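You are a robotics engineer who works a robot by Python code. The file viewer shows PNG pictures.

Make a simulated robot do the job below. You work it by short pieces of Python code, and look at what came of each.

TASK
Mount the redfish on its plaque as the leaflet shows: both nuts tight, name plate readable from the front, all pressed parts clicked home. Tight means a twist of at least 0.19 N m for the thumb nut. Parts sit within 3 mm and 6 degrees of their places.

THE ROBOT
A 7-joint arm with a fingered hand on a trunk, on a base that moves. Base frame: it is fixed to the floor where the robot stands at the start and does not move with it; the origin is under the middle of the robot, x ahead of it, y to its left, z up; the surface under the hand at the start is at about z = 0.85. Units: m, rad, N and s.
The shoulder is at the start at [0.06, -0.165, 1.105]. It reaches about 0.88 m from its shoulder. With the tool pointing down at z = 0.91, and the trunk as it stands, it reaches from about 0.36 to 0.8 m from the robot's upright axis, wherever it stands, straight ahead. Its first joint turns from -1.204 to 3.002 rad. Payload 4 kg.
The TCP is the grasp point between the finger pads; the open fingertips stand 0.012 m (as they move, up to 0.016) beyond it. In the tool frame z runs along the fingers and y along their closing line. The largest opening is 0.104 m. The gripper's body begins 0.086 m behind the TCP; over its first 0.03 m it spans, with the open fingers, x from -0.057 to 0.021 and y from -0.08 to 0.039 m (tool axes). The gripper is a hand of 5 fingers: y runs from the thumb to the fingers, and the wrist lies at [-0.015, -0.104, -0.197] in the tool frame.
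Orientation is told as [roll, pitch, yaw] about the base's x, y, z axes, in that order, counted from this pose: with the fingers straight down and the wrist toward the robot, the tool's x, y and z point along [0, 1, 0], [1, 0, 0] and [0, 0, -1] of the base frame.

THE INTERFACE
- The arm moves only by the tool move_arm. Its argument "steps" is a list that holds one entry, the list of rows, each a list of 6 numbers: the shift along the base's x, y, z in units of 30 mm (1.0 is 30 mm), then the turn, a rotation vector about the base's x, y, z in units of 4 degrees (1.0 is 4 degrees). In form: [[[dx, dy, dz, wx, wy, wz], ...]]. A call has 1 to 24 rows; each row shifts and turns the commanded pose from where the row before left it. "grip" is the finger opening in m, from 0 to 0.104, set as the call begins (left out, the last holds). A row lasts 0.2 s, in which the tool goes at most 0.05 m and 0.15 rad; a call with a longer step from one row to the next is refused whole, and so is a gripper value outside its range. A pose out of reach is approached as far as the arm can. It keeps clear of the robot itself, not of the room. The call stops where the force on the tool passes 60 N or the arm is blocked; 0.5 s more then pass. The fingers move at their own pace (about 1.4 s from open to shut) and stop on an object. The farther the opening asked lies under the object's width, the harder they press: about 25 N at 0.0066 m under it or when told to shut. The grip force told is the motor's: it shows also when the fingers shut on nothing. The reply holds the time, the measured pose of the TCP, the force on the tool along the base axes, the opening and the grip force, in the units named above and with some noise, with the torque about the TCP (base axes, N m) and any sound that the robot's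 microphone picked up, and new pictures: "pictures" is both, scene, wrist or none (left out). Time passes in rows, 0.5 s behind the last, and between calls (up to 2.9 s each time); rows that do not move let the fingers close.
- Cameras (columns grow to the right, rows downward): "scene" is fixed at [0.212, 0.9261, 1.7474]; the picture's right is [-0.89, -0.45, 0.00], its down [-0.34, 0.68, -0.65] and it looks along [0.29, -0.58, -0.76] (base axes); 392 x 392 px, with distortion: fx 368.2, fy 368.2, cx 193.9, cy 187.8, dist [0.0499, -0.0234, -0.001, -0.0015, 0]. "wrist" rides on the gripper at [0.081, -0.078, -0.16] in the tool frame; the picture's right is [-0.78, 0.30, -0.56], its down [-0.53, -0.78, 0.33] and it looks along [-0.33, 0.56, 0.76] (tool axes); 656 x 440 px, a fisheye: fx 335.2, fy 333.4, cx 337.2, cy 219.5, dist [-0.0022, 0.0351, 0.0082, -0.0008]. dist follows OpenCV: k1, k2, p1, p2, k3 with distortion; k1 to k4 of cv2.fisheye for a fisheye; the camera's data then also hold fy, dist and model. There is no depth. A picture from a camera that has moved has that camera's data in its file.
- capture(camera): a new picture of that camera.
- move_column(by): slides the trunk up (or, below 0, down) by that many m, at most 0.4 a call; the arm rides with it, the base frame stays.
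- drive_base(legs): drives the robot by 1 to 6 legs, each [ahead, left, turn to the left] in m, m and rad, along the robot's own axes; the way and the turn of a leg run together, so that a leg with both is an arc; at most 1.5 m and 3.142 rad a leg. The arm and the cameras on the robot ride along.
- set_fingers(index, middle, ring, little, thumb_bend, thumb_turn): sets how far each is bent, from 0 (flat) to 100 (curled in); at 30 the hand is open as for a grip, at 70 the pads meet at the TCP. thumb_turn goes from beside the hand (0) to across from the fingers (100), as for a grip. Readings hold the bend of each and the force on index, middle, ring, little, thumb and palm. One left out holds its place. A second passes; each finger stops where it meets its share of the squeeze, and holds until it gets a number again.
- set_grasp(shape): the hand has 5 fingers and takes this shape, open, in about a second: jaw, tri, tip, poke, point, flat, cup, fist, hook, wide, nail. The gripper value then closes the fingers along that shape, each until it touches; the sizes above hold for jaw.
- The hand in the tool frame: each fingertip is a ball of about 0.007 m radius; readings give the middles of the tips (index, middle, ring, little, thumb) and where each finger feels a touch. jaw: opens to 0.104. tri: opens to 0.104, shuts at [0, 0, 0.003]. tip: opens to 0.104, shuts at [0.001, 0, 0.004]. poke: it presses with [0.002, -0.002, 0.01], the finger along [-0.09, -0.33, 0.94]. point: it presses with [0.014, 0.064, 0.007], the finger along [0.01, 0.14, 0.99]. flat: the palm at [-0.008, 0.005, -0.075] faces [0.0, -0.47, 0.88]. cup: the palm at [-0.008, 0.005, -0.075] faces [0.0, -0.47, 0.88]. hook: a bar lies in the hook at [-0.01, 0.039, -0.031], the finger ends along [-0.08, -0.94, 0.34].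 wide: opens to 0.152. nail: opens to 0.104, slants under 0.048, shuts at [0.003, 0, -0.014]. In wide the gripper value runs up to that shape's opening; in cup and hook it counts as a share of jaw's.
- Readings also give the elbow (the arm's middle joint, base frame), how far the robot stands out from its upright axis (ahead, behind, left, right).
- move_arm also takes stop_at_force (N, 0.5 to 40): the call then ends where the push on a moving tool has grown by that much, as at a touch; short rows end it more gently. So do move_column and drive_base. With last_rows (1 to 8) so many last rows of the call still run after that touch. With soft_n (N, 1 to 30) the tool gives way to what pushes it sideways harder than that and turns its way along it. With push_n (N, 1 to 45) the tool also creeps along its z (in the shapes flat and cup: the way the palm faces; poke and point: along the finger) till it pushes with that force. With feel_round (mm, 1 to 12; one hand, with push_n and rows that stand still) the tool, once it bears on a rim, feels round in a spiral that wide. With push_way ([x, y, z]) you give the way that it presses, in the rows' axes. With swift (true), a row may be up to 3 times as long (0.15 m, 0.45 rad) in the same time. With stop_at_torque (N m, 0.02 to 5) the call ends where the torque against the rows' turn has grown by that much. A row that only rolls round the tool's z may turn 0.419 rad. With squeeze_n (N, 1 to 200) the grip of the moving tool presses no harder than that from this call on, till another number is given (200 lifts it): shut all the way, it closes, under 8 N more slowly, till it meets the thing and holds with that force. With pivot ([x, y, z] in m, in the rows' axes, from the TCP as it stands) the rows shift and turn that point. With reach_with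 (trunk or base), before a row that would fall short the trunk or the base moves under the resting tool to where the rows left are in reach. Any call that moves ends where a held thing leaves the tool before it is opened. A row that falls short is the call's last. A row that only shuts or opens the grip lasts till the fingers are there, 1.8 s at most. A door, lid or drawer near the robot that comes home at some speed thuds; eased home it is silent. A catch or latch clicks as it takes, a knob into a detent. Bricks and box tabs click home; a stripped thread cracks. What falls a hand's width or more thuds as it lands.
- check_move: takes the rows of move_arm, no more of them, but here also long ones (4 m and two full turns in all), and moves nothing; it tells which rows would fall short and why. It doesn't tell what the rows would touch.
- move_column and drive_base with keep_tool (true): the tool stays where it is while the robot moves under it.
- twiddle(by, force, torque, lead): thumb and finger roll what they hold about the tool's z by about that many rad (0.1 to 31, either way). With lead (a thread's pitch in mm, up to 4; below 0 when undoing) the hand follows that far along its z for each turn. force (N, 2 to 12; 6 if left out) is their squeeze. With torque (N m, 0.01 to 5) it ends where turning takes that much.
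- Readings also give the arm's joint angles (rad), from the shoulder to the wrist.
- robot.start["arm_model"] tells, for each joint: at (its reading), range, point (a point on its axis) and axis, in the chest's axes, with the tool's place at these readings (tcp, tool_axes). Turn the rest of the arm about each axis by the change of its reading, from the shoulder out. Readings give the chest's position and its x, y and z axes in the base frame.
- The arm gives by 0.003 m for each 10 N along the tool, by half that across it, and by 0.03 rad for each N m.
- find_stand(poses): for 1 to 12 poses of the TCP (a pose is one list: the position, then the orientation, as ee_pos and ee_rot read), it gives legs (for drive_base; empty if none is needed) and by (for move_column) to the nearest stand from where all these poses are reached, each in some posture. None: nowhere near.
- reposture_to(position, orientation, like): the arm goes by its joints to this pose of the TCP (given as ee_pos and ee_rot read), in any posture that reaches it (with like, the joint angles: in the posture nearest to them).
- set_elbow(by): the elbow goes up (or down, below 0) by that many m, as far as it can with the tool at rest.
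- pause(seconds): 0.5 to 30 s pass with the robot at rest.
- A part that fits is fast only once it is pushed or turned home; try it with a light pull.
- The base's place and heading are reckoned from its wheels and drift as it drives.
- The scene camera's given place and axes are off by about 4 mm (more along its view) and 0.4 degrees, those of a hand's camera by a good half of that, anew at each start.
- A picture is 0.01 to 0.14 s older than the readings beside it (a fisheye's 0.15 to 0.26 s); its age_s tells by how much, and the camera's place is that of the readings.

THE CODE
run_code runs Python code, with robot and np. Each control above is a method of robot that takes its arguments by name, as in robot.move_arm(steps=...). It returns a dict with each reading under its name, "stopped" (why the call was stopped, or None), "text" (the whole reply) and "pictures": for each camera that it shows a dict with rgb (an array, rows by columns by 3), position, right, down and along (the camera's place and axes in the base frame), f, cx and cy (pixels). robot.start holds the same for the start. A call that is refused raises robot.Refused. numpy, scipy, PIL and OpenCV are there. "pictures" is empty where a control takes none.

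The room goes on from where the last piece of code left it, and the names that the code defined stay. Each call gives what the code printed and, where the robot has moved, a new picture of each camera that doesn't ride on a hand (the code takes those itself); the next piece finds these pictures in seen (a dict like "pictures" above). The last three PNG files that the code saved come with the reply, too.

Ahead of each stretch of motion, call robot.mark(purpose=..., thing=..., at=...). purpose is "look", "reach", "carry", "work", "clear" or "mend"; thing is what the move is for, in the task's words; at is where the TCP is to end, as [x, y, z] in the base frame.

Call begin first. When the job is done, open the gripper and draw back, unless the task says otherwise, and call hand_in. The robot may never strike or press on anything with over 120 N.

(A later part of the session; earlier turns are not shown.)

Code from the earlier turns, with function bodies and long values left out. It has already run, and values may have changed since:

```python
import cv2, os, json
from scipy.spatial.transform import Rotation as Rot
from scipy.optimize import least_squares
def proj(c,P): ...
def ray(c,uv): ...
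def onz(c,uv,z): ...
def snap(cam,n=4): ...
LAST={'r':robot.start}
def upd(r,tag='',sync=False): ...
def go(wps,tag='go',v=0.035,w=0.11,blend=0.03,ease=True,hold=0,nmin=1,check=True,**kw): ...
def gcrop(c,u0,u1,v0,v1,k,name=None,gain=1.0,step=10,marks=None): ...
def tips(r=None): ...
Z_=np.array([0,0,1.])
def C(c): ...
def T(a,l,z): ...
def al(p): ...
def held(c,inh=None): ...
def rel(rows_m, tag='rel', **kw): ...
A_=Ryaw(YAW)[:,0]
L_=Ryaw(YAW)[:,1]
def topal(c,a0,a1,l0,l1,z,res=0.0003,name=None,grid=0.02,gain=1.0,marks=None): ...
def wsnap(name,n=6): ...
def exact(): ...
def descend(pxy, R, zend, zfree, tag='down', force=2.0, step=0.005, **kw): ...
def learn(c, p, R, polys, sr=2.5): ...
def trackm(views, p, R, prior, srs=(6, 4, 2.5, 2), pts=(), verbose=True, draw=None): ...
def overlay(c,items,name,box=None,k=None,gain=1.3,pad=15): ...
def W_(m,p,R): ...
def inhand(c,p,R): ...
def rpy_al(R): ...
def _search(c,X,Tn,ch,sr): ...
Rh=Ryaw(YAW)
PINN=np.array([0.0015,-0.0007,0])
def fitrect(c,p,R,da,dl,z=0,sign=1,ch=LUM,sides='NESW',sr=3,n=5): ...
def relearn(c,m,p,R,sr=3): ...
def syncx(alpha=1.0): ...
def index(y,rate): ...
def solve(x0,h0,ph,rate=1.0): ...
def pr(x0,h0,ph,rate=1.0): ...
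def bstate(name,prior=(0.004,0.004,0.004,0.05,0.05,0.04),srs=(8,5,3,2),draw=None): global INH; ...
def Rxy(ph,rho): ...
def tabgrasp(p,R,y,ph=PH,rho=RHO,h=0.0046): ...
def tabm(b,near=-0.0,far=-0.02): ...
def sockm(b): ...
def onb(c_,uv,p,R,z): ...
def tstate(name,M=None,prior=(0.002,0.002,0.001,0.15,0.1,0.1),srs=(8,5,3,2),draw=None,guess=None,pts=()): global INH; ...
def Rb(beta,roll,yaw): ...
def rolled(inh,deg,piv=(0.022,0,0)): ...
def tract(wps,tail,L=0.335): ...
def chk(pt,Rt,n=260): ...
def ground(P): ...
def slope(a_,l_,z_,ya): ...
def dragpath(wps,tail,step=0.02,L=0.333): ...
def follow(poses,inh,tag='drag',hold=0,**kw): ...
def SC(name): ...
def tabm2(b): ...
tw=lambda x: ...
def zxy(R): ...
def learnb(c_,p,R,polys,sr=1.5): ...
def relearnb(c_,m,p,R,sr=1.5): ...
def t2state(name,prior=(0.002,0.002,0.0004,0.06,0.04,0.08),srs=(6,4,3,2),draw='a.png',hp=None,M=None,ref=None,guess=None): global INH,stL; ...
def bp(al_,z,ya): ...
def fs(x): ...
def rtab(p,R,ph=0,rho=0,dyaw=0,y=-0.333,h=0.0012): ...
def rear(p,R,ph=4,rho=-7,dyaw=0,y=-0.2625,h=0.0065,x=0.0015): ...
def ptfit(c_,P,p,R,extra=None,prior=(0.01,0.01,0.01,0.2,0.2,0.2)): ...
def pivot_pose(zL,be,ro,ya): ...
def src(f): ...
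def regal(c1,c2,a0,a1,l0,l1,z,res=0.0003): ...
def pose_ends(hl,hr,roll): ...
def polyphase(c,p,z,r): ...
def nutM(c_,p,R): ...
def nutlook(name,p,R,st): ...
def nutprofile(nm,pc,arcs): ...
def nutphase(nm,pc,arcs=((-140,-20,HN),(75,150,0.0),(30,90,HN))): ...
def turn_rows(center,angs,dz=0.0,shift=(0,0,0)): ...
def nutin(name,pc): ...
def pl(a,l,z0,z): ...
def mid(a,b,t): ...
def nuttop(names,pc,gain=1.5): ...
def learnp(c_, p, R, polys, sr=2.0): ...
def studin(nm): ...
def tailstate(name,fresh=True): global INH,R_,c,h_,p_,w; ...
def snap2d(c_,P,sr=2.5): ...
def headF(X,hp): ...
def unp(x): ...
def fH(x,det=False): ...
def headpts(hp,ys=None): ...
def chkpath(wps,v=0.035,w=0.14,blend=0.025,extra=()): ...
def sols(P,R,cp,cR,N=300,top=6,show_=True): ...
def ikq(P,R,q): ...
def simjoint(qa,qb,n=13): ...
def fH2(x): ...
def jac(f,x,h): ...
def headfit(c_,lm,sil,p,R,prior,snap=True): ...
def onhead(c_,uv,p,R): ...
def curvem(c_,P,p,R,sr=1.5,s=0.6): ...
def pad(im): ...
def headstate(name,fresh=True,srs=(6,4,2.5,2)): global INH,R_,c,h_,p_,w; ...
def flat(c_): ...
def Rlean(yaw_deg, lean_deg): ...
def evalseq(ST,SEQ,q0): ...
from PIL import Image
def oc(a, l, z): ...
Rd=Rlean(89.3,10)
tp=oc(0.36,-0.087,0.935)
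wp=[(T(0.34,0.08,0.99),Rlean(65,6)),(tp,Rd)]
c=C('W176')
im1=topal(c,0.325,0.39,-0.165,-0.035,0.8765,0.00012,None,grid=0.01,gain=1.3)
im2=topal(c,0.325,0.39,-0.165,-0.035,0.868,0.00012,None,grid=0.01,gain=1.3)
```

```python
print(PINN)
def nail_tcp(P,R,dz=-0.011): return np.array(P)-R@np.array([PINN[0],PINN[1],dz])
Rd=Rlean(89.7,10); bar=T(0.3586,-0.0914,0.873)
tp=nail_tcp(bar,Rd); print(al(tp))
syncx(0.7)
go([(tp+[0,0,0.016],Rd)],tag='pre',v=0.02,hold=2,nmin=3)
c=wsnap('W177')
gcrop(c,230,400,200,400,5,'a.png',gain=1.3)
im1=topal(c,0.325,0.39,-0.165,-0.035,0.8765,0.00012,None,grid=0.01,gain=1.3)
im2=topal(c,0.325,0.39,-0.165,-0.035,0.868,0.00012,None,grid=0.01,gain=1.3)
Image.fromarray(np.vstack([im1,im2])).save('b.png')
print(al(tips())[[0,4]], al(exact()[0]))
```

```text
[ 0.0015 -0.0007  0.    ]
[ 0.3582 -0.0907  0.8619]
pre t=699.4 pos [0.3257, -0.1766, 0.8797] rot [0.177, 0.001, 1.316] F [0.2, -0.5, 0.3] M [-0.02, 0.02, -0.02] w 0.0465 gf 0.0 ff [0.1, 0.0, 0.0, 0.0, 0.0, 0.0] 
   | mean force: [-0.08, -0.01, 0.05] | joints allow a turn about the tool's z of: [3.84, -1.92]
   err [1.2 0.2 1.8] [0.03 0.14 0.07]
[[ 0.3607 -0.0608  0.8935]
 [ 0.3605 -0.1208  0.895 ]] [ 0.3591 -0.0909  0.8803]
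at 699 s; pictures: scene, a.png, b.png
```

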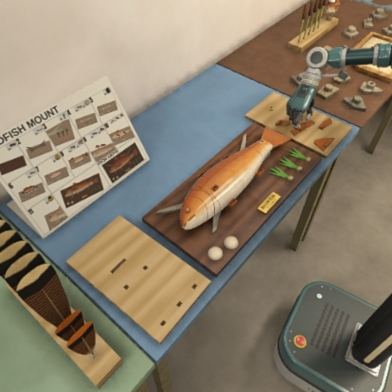

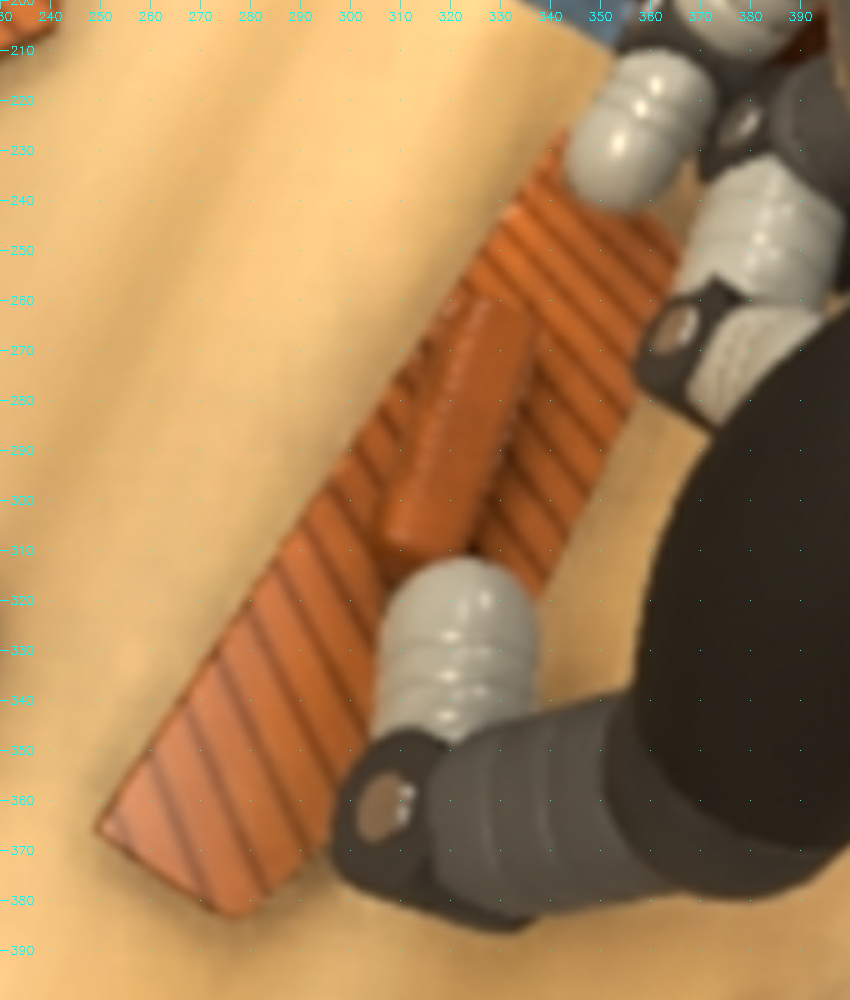

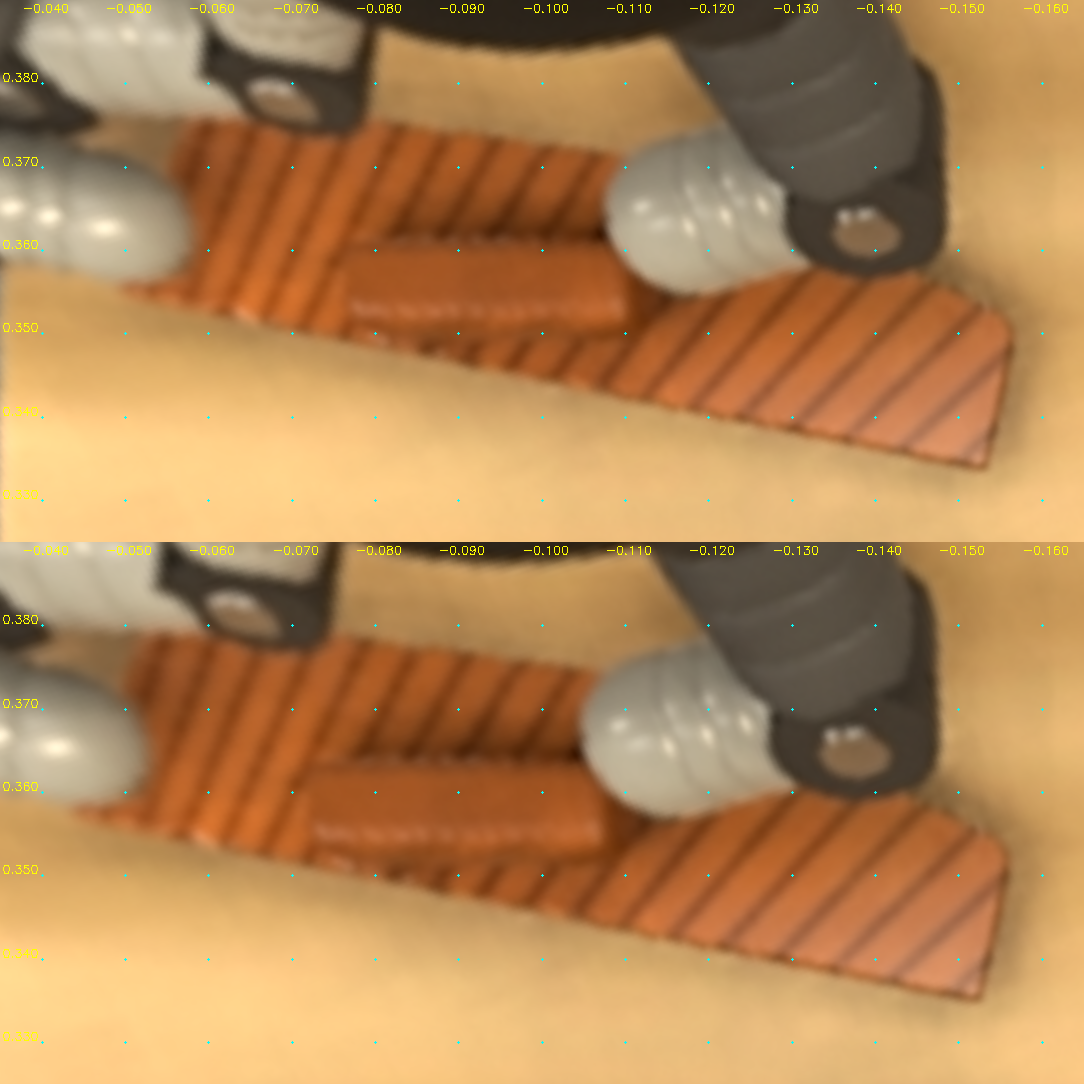

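```python
bar=T(0.357,-0.0927,0.873); tp=nail_tcp(bar,Rd); syncx(1.0)
r=descend(tp,Rd,0.857,0.871,force=2,step=0.0035)
print(al(exact()[0]),al(tp), r['stopped'])
c=wsnap('W178')
gcrop(c,230,400,190,400,5,'a.png',gain=1.3)
im1=topal(c,0.325,0.39,-0.165,-0.035,0.8765,0.00012,None,grid=0.01,gain=1.3,marks=tips()[[0,4]])
im2=topal(c,0.325,0.39,-0.165,-0.035,0.868,0.00012,None,grid=0.01,gain=1.3)
Image.fromarray(np.vstack([im1,im2])).save('b.png')
print(al(tips())[[0,4]])
```

```text
down t=701.2 pos [0.3205, -0.1759, 0.8623] rot [0.168, 0.0, 1.314] F [0.6, 0.0, -0.2] M [0.0, 0.0, -0.01] w 0.0465 gf 0.1 ff [0.0, 0.0, 0.0, 0.0, 0.4, 0.1] STOP:stopped in row 6: the force on the tool changed by as much as was asked; the commanded pose now lies on the row's line, as far along as the tool got
   | touch: [-, -, -, -, [-0.0016, -0.0257, -0.0054]] | joints allow a turn about the tool's z of: [3.84, -1.92] | stopped in row 6: the force on the tool changed by as much as was asked; the commanded pose now lies on the row's line, as far along as the tool got
[ 0.3541 -0.0914  0.8629] [ 0.3566 -0.092   0.8619] stopped in row 6: the force on the tool changed by as much as was asked; the commanded pose now lies on the row's line, as far along as the tool got
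[[ 0.3554 -0.0615  0.8761]
 [ 0.3551 -0.1215  0.8776]]
at 701 s; pictures: scene, a.png, b.png
```

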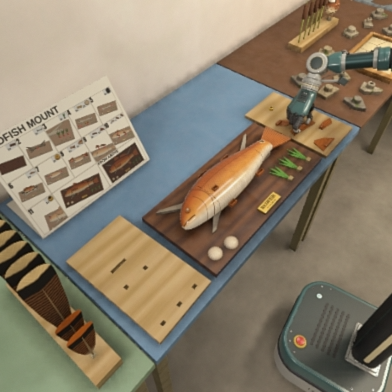

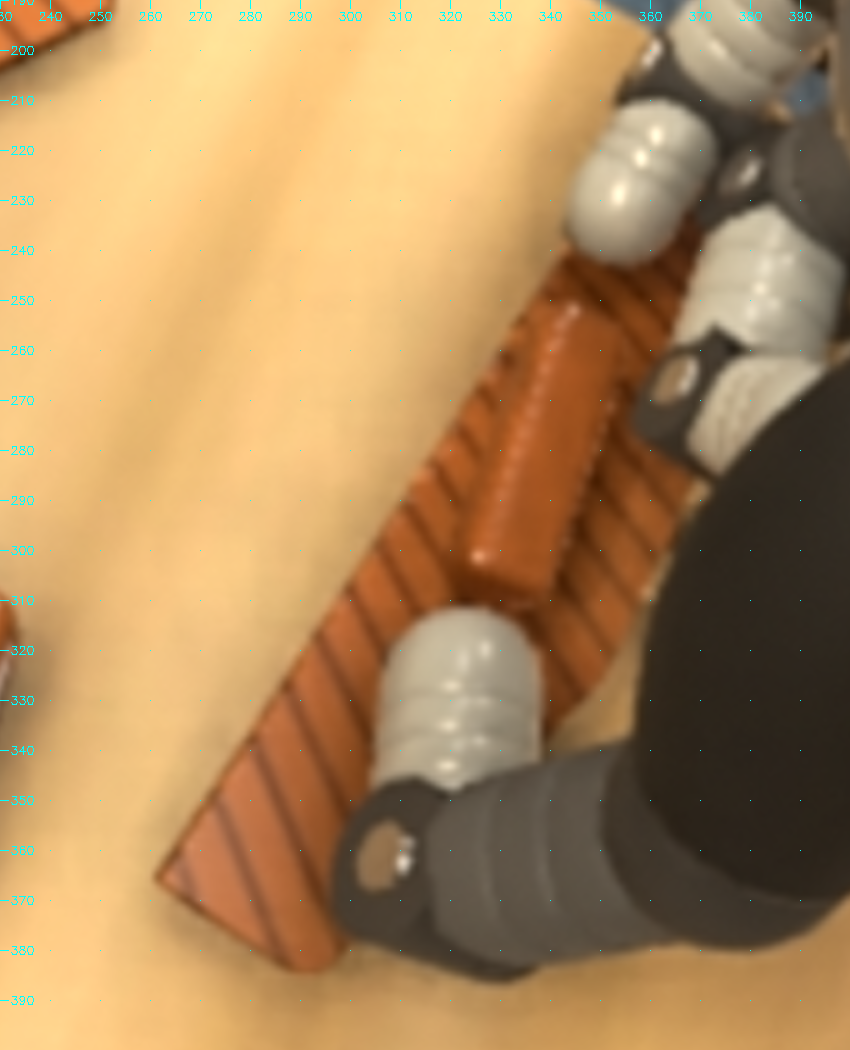

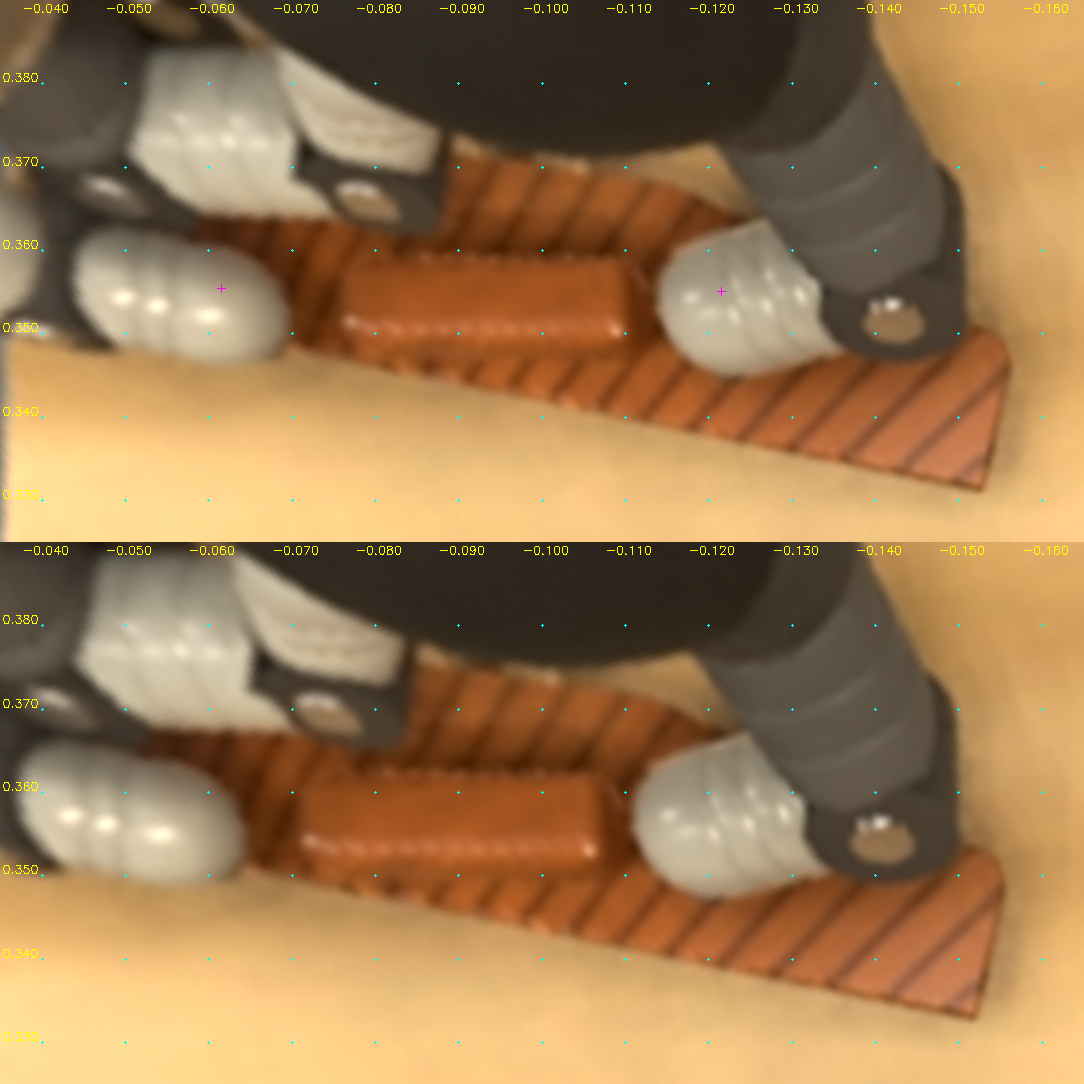

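```python
r=rel([[0]*6],tag='pinch',grip=0,squeeze_n=12,push_n=1.5)
c=wsnap('W179')
gcrop(c,230,400,190,400,5,'a.png',gain=1.3)
im1=topal(c,0.325,0.39,-0.165,-0.035,0.8765,0.00012,None,grid=0.01,gain=1.3,marks=tips()[[0,4]])
im2=topal(c,0.325,0.39,-0.165,-0.035,0.868,0.00012,None,grid=0.01,gain=1.3)
Image.fromarray(np.vstack([im1,im2])).save('b.png')
print(al(tips())[[0,4]], al(exact()[0]))
```

```text
pinch t=703.2 pos [0.3219, -0.1775, 0.8617] rot [0.166, 0.0, 1.312] F [1.4, -0.8, 4.1] M [-0.09, 0.0, -0.02] w 0.0309 gf 11.4 ff [11.3, 0.1, 0.0, 0.1, 12.1, 0.0] 
   | touch: [[-0.0001, 0.0175, -0.0113], -, -, -, [0.0001, -0.0186, -0.0098]] | joints allow a turn about the tool's z of: [3.84, -1.92]
[[ 0.3551 -0.0707  0.8766]
 [ 0.3565 -0.1164  0.8763]] [ 0.3556 -0.0921  0.8626]
at 703 s; pictures: scene, a.png, b.png
```

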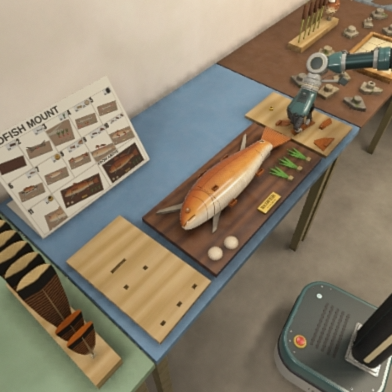

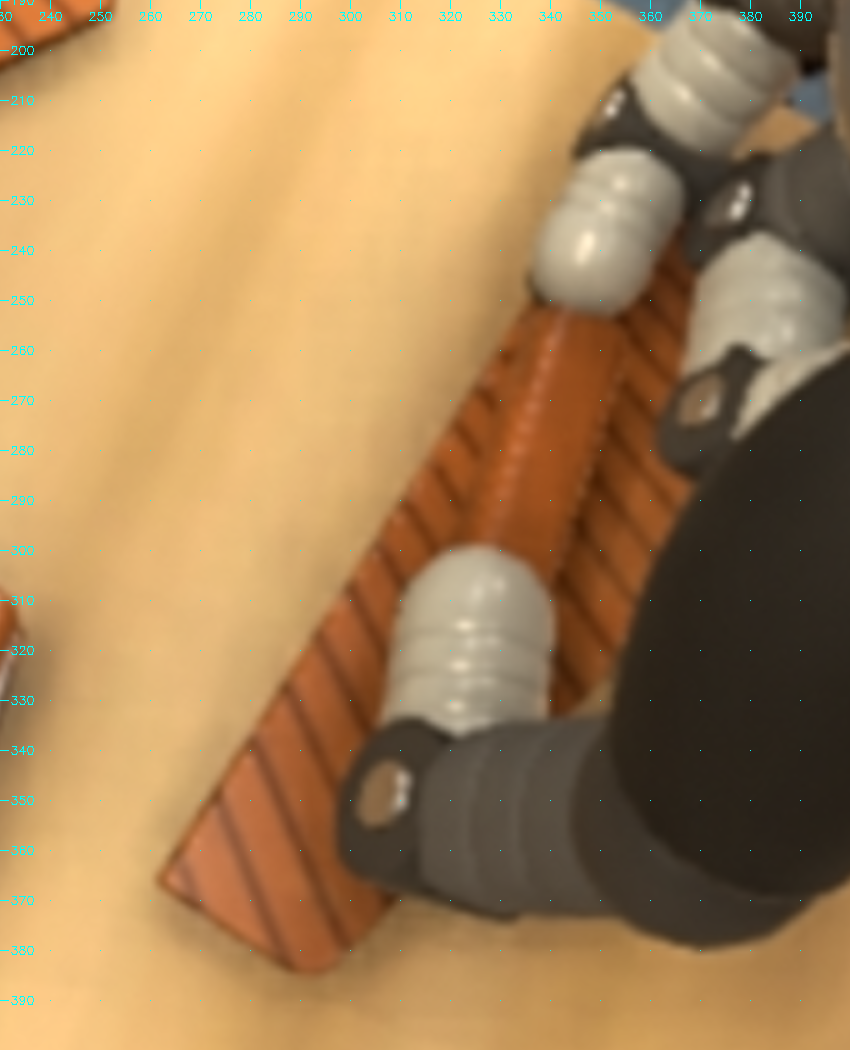

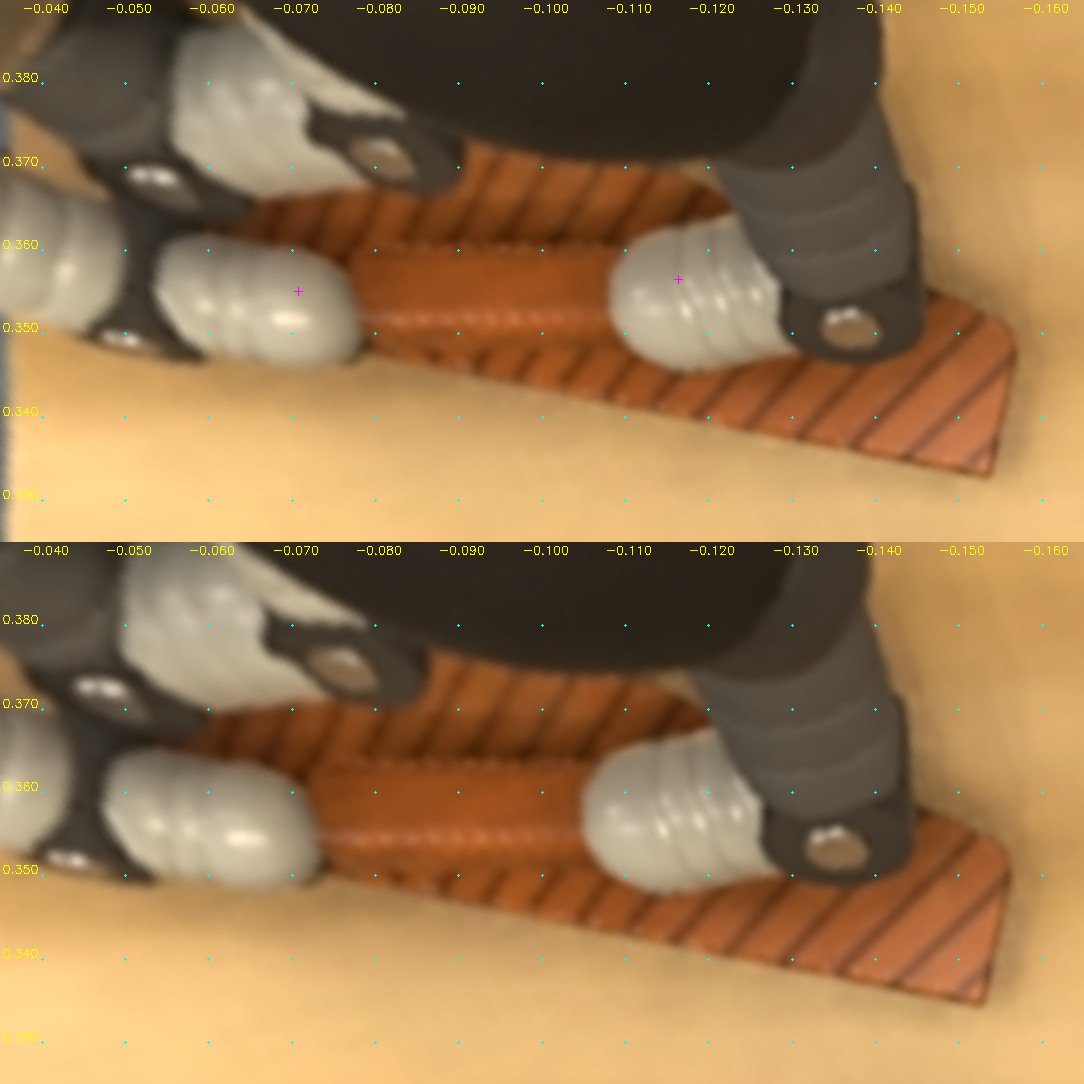

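```python
robot.mark(purpose='carry',thing='long dorsal fin',at=[float(x) for x in oc(0.453,0.249,0.908)])
syncx(0.5)
r=rel([(0,0,0.003),(0,0,0.006),(0,0,0.008),(0,0,0.012)]+[tuple(0.003*A_+0.002*L_+0.02*Z_),tuple(0.006*A_+0.006*L_+0.022*Z_),tuple(0.006*A_+0.008*L_+0.014*Z_),(0,0,0)],tag='lift')
c=wsnap('W180')
a_=gcrop(C('W179'),240,400,190,400,4.5,None,gain=1.3); b_=gcrop(c,240,400,190,400,4.5,None,gain=1.3)
Image.fromarray(np.hstack([a_,b_])).save('a.png')
topal(c,0.325,0.39,-0.135,-0.05,0.864,0.0001,'b.png',grid=0.01,gain=1.2)
print(al(exact()[0])); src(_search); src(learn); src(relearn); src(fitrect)
```

```text
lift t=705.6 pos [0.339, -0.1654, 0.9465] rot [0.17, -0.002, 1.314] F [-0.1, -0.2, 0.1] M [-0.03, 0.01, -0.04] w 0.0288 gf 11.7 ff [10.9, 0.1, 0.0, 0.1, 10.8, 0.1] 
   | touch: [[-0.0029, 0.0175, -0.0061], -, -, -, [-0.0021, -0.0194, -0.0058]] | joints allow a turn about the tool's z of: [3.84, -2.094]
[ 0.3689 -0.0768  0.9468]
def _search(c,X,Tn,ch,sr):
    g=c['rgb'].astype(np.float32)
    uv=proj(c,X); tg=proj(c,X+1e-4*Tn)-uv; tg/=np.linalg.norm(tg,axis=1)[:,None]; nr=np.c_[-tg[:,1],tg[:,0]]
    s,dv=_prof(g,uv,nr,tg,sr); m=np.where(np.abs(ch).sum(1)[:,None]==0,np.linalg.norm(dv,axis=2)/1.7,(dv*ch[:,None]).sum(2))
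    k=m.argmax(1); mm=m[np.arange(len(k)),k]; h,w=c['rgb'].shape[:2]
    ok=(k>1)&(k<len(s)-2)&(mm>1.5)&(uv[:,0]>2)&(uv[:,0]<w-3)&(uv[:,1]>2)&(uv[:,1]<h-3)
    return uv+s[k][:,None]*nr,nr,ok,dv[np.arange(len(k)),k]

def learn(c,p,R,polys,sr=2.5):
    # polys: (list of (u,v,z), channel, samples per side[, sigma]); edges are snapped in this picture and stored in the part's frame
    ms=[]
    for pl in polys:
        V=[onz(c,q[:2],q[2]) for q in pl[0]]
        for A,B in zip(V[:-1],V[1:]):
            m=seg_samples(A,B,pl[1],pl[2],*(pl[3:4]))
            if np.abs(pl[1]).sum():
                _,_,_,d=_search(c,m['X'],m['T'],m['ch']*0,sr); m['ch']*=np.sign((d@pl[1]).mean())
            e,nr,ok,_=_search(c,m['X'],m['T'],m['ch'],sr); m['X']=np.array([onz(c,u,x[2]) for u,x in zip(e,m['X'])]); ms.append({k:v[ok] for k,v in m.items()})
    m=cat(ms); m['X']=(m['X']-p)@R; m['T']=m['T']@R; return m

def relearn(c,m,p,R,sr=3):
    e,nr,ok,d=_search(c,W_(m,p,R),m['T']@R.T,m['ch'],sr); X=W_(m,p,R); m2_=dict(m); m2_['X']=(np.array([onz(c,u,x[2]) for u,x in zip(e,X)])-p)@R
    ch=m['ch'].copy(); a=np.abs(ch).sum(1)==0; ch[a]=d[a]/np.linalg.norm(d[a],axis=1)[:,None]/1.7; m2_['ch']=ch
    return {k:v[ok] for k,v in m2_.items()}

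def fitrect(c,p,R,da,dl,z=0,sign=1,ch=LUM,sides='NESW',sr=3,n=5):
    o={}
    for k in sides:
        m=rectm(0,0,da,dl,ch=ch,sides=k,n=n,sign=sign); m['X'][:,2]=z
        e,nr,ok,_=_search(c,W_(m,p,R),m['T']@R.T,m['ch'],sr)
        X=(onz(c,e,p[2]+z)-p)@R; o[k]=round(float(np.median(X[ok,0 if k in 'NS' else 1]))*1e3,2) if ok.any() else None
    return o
at 706 s; pictures: scene, a.png, b.png
```

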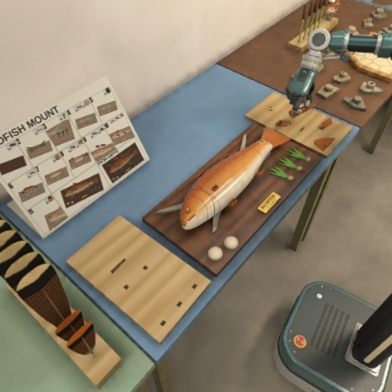

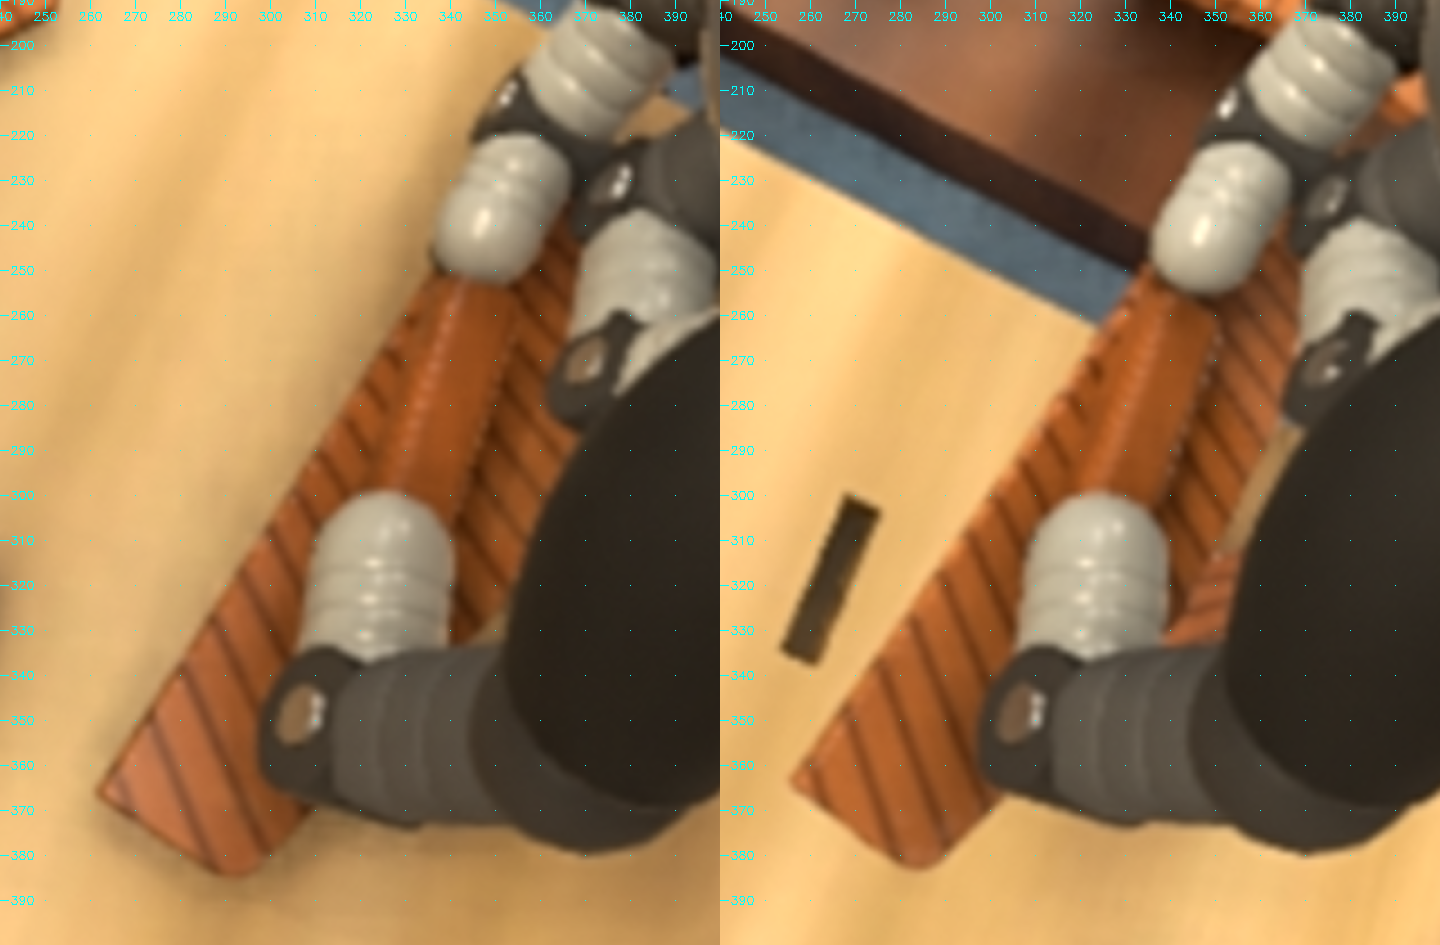

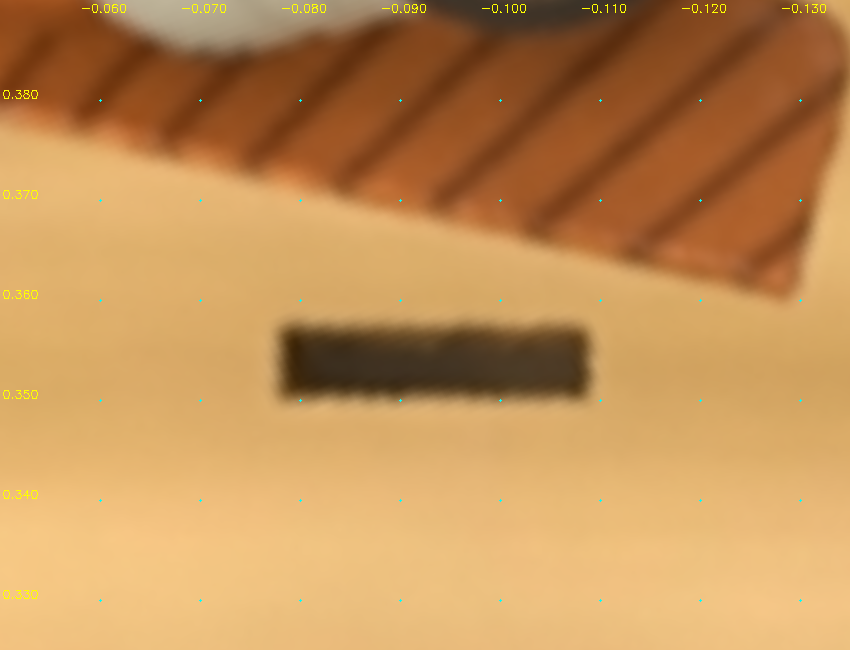

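```python
from scipy.ndimage import gaussian_filter, map_coordinates
from matplotlib_stub import * if False else None
```

```text
Traceback (most recent call last):
  File "code310", line 3
    from matplotlib_stub import * if False else None
                                  ^^
SyntaxError: invalid syntax
at 706 s; pictures: none, as the robot has not moved
```

```python
from scipy.ndimage import gaussian_filter, map_coordinates
def hpim(c):
    g=np.log(c['rgb'].astype(np.float32)[...,:2].mean(2)+5); return gaussian_filter(g,0.6)-gaussian_filter(g,2.2)
def samp(im,uv): return map_coordinates(im,[uv[:,1],uv[:,0]],order=3,mode='nearest')
def orange(c,er=3):
    g=c['rgb'].astype(np.float32); m=((g[...,0]>1.45*g[...,1])&(g[...,0]>60)&(g[...,1]>1.15*g[...,2])).astype(np.uint8)
    return cv2.erode(m,cv2.getStructuringElement(cv2.MORPH_ELLIPSE,(2*er+1,2*er+1)))
def texmodel(c,p,R,poly,excl=(),er=3):
    m=np.zeros(c['rgb'].shape[:2],np.uint8); cv2.fillPoly(m,[np.int32(poly)],1); m&=orange(c,er)
    for e in excl: cv2.fillPoly(m,[np.int32(e)],0)
    v,u=np.nonzero(m); uv=np.c_[u,v].astype(float); d=ray(c,uv); o=np.array(c['position']); n=R[:,2]
    X=o+d*((p-o)@n/(d@n))[:,None]; return dict(X=(X-p)@R,I=samp(hpim(c),uv),uv=uv)
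def texfit(c,tm,em,p,R,prior=(0.004,0.004,0.005,0.15,0.15,0.1),st=0.06,srs=(3,2,2),er=3,verbose=True,extra=None):
    x=np.zeros(6); pr=np.array(prior); im=hpim(c); om=orange(c,er).astype(np.float32)
    def pose(x): return p+R@x[:3],R@Rot.from_rotvec(x[3:]).as_matrix()
    for sr in srs:
        pp,RR=pose(x); e,nr,ok=_search(c,em['X']@RR.T+pp,em['T']@RR.T,em['ch'],sr)[:3]
        vis=map_coordinates(om,proj(c,tm['X']@RR.T+pp)[:,::-1].T,order=0)>0.5
        def f(x,det=False):
            pp,RR=pose(x); d=((proj(c,em['X']@RR.T+pp)-e)*nr).sum(1)[ok]
            I=samp(im,proj(c,tm['X'][vis]@RR.T+pp)); g=(I@tm['I'][vis])/(I@I+1e-9); t=np.clip(g,0.6,1.6)*I-tm['I'][vis]
            if det: return d,np.corrcoef(I,tm['I'][vis])[0,1]
            return np.r_[d/em['s'][ok]/np.sqrt(1+(d/0.8)**2),t/st,x/pr,extra(pp,RR) if extra else []]
        s_=least_squares(f,x,x_scale=pr,diff_step=None); x=s_.x
    sd=np.sqrt(np.diag(np.linalg.inv(s_.jac.T@s_.jac))); d,cc=f(x,True)
    if verbose: print('  tex',(x[:3]*1e3).round(1),np.degrees(x[3:]).round(1),'sd',(sd[:3]*1e3).round(1),np.degrees(sd[3:]).round(1),'edges %d/%d med %.2f corr %.2f n %d'%(len(d),len(ok),np.median(np.abs(d)),cc,vis.sum()))
    return pose(x)
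c0=C('W178'); c1=C('W179'); c2=C('W180')
Rf=Rh.copy(); print(Rf.round(3), A_, L_)
pf=T(0.3545,-0.0929,0.868)
BLD=[(338,240),(262,365),(294,385),(345,335),(372,280),(372,235)]
barp=[(340,243),(360,252),(343,312),(315,305)]
tm=texmodel(c0,pf,Rf,BLD,[barp])
em=learnp(c0,pf,Rf,[([(335,251),(263,364)],('z',-0.0005),12),([(263,367),(286,383)],('z',-0.0005),4),([(354,262),(341,302)],('z',0.008),5),([(366,298),(352,325)],('z',0),3)])
overlay(c0,[W_(em,pf,Rf),W_(tm,pf,Rf)[::7]],'a.png')
i0=inhand(c0,pf,Rf)
p1,R1=texfit(c1,tm,em,*held(c1,i0)); i1=inhand(c1,p1,R1)
pp,RR=held(c2,i1); pp=pp-[0,0,0.004]
pp,RR=trackm([(c2,em)],pp,RR,(0.002,0.002,0.002,0.05,0.03,0.05),srs=(5,3))
p2,R2=texfit(c2,tm,em,pp,RR); i2=inhand(c2,p2,R2)
print(i0[0],i1[0],i2[0]); print(al(p2),rpy_al(R2))
overlay(c2,[W_(em,p2,R2)],'b.png')
```

```text
[[ 0.969  0.248  0.   ]
 [-0.248  0.969 -0.   ]
 [-0.     0.     1.   ]] [ 0.9687 -0.2482 -0.    ] [0.2482 0.9687 0.    ]
  tex [-0.3  0.2  0.1] [0.6 0.8 0.6] sd [0.1 0.1 0.3] [0.2 0.3 0.1] edges 19/22 med 0.29 corr 0.94 n 1911
  fit [-0.6 -0.4  0.5] [-0.6 -1.1 -1.8] sd [0.4 0.3 1.2] [2.4 1.  0.5] n 21/22 med 0.16 p90 0.44
  tex [ 1.9  0.8 -5.7] [ 3.   5.8 -0.7] sd [0.1 0.1 0.3] [0.3 0.4 0.1] edges 17/22 med 0.37 corr 0.92 n 1916
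[ 0.0028 -0.0016 -0.0038] [ 0.0031 -0.0014 -0.0038] [ 0.0002 -0.001   0.005 ]
[ 0.3704 -0.0777  0.9429] [ 3.1  5.6 -1.7]
at 706 s; pictures: a.png, b.png
```

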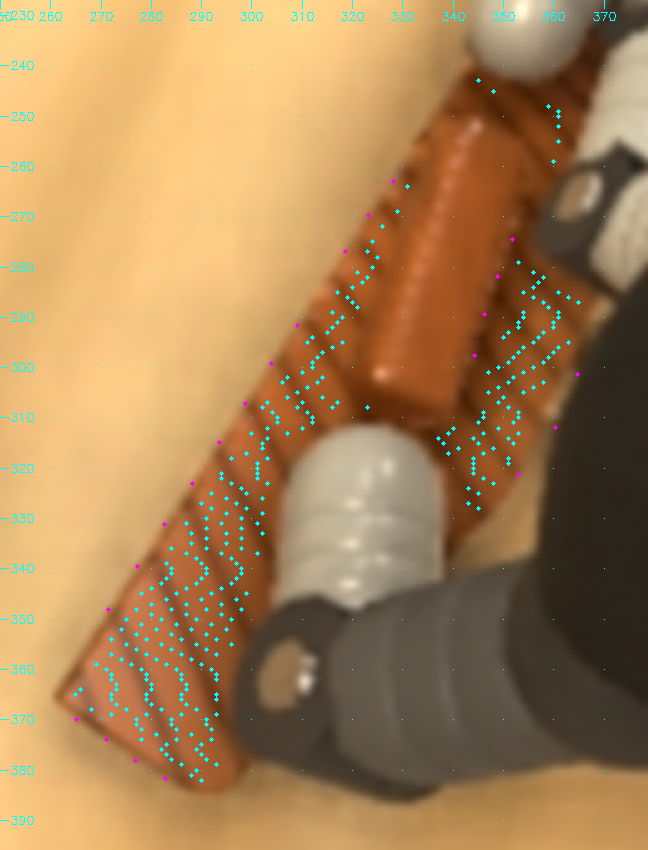

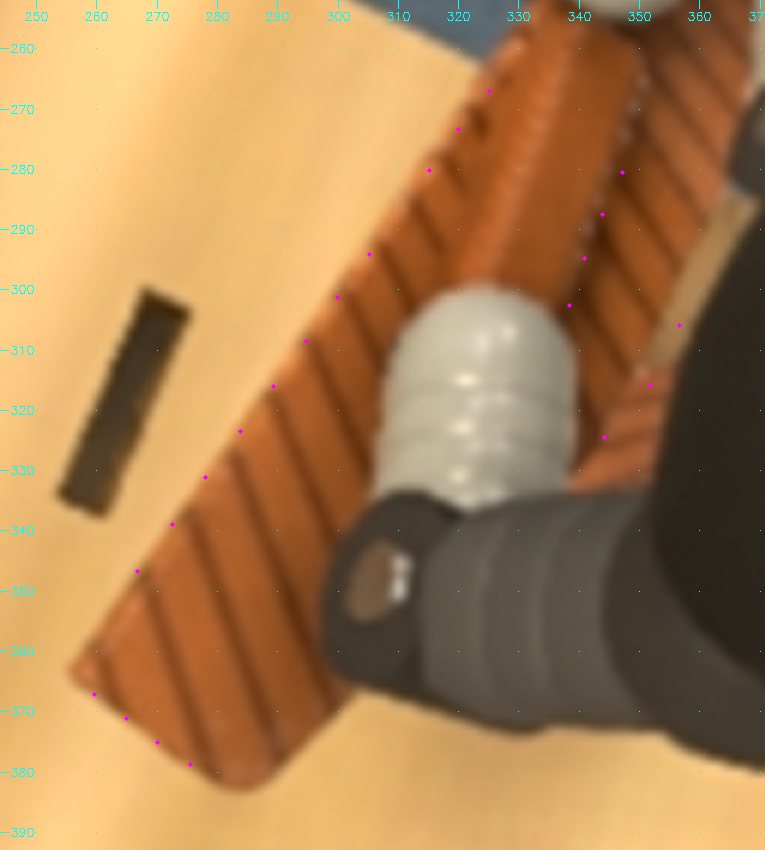

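```python
a_=gcrop(c1,310,380,235,325,10,None,gain=1.5); b_=gcrop(c2,310,380,235,325,10,None,gain=1.5)
Image.fromarray(np.hstack([a_,b_])).save('a.png')
a_=gcrop(c1,250,320,300,390,10,None,gain=1.2); b_=gcrop(c2,250,320,300,390,10,None,gain=1.2)
Image.fromarray(np.hstack([a_,b_])).save('b.png')
s=snap('scene',10); gcrop(s,275,325,85,135,18,'c.png')
print(LAST['r']['fingertips'])
```

```text
[[0.0023, 0.0207, -0.0137], [-0.0089, -0.0018, -0.0589], [-0.026, -0.0038, -0.0665], [-0.037, -0.0056, -0.0704], [0.0019, -0.0247, -0.0139]]
at 706 s; pictures: a.png, b.png, c.png
```

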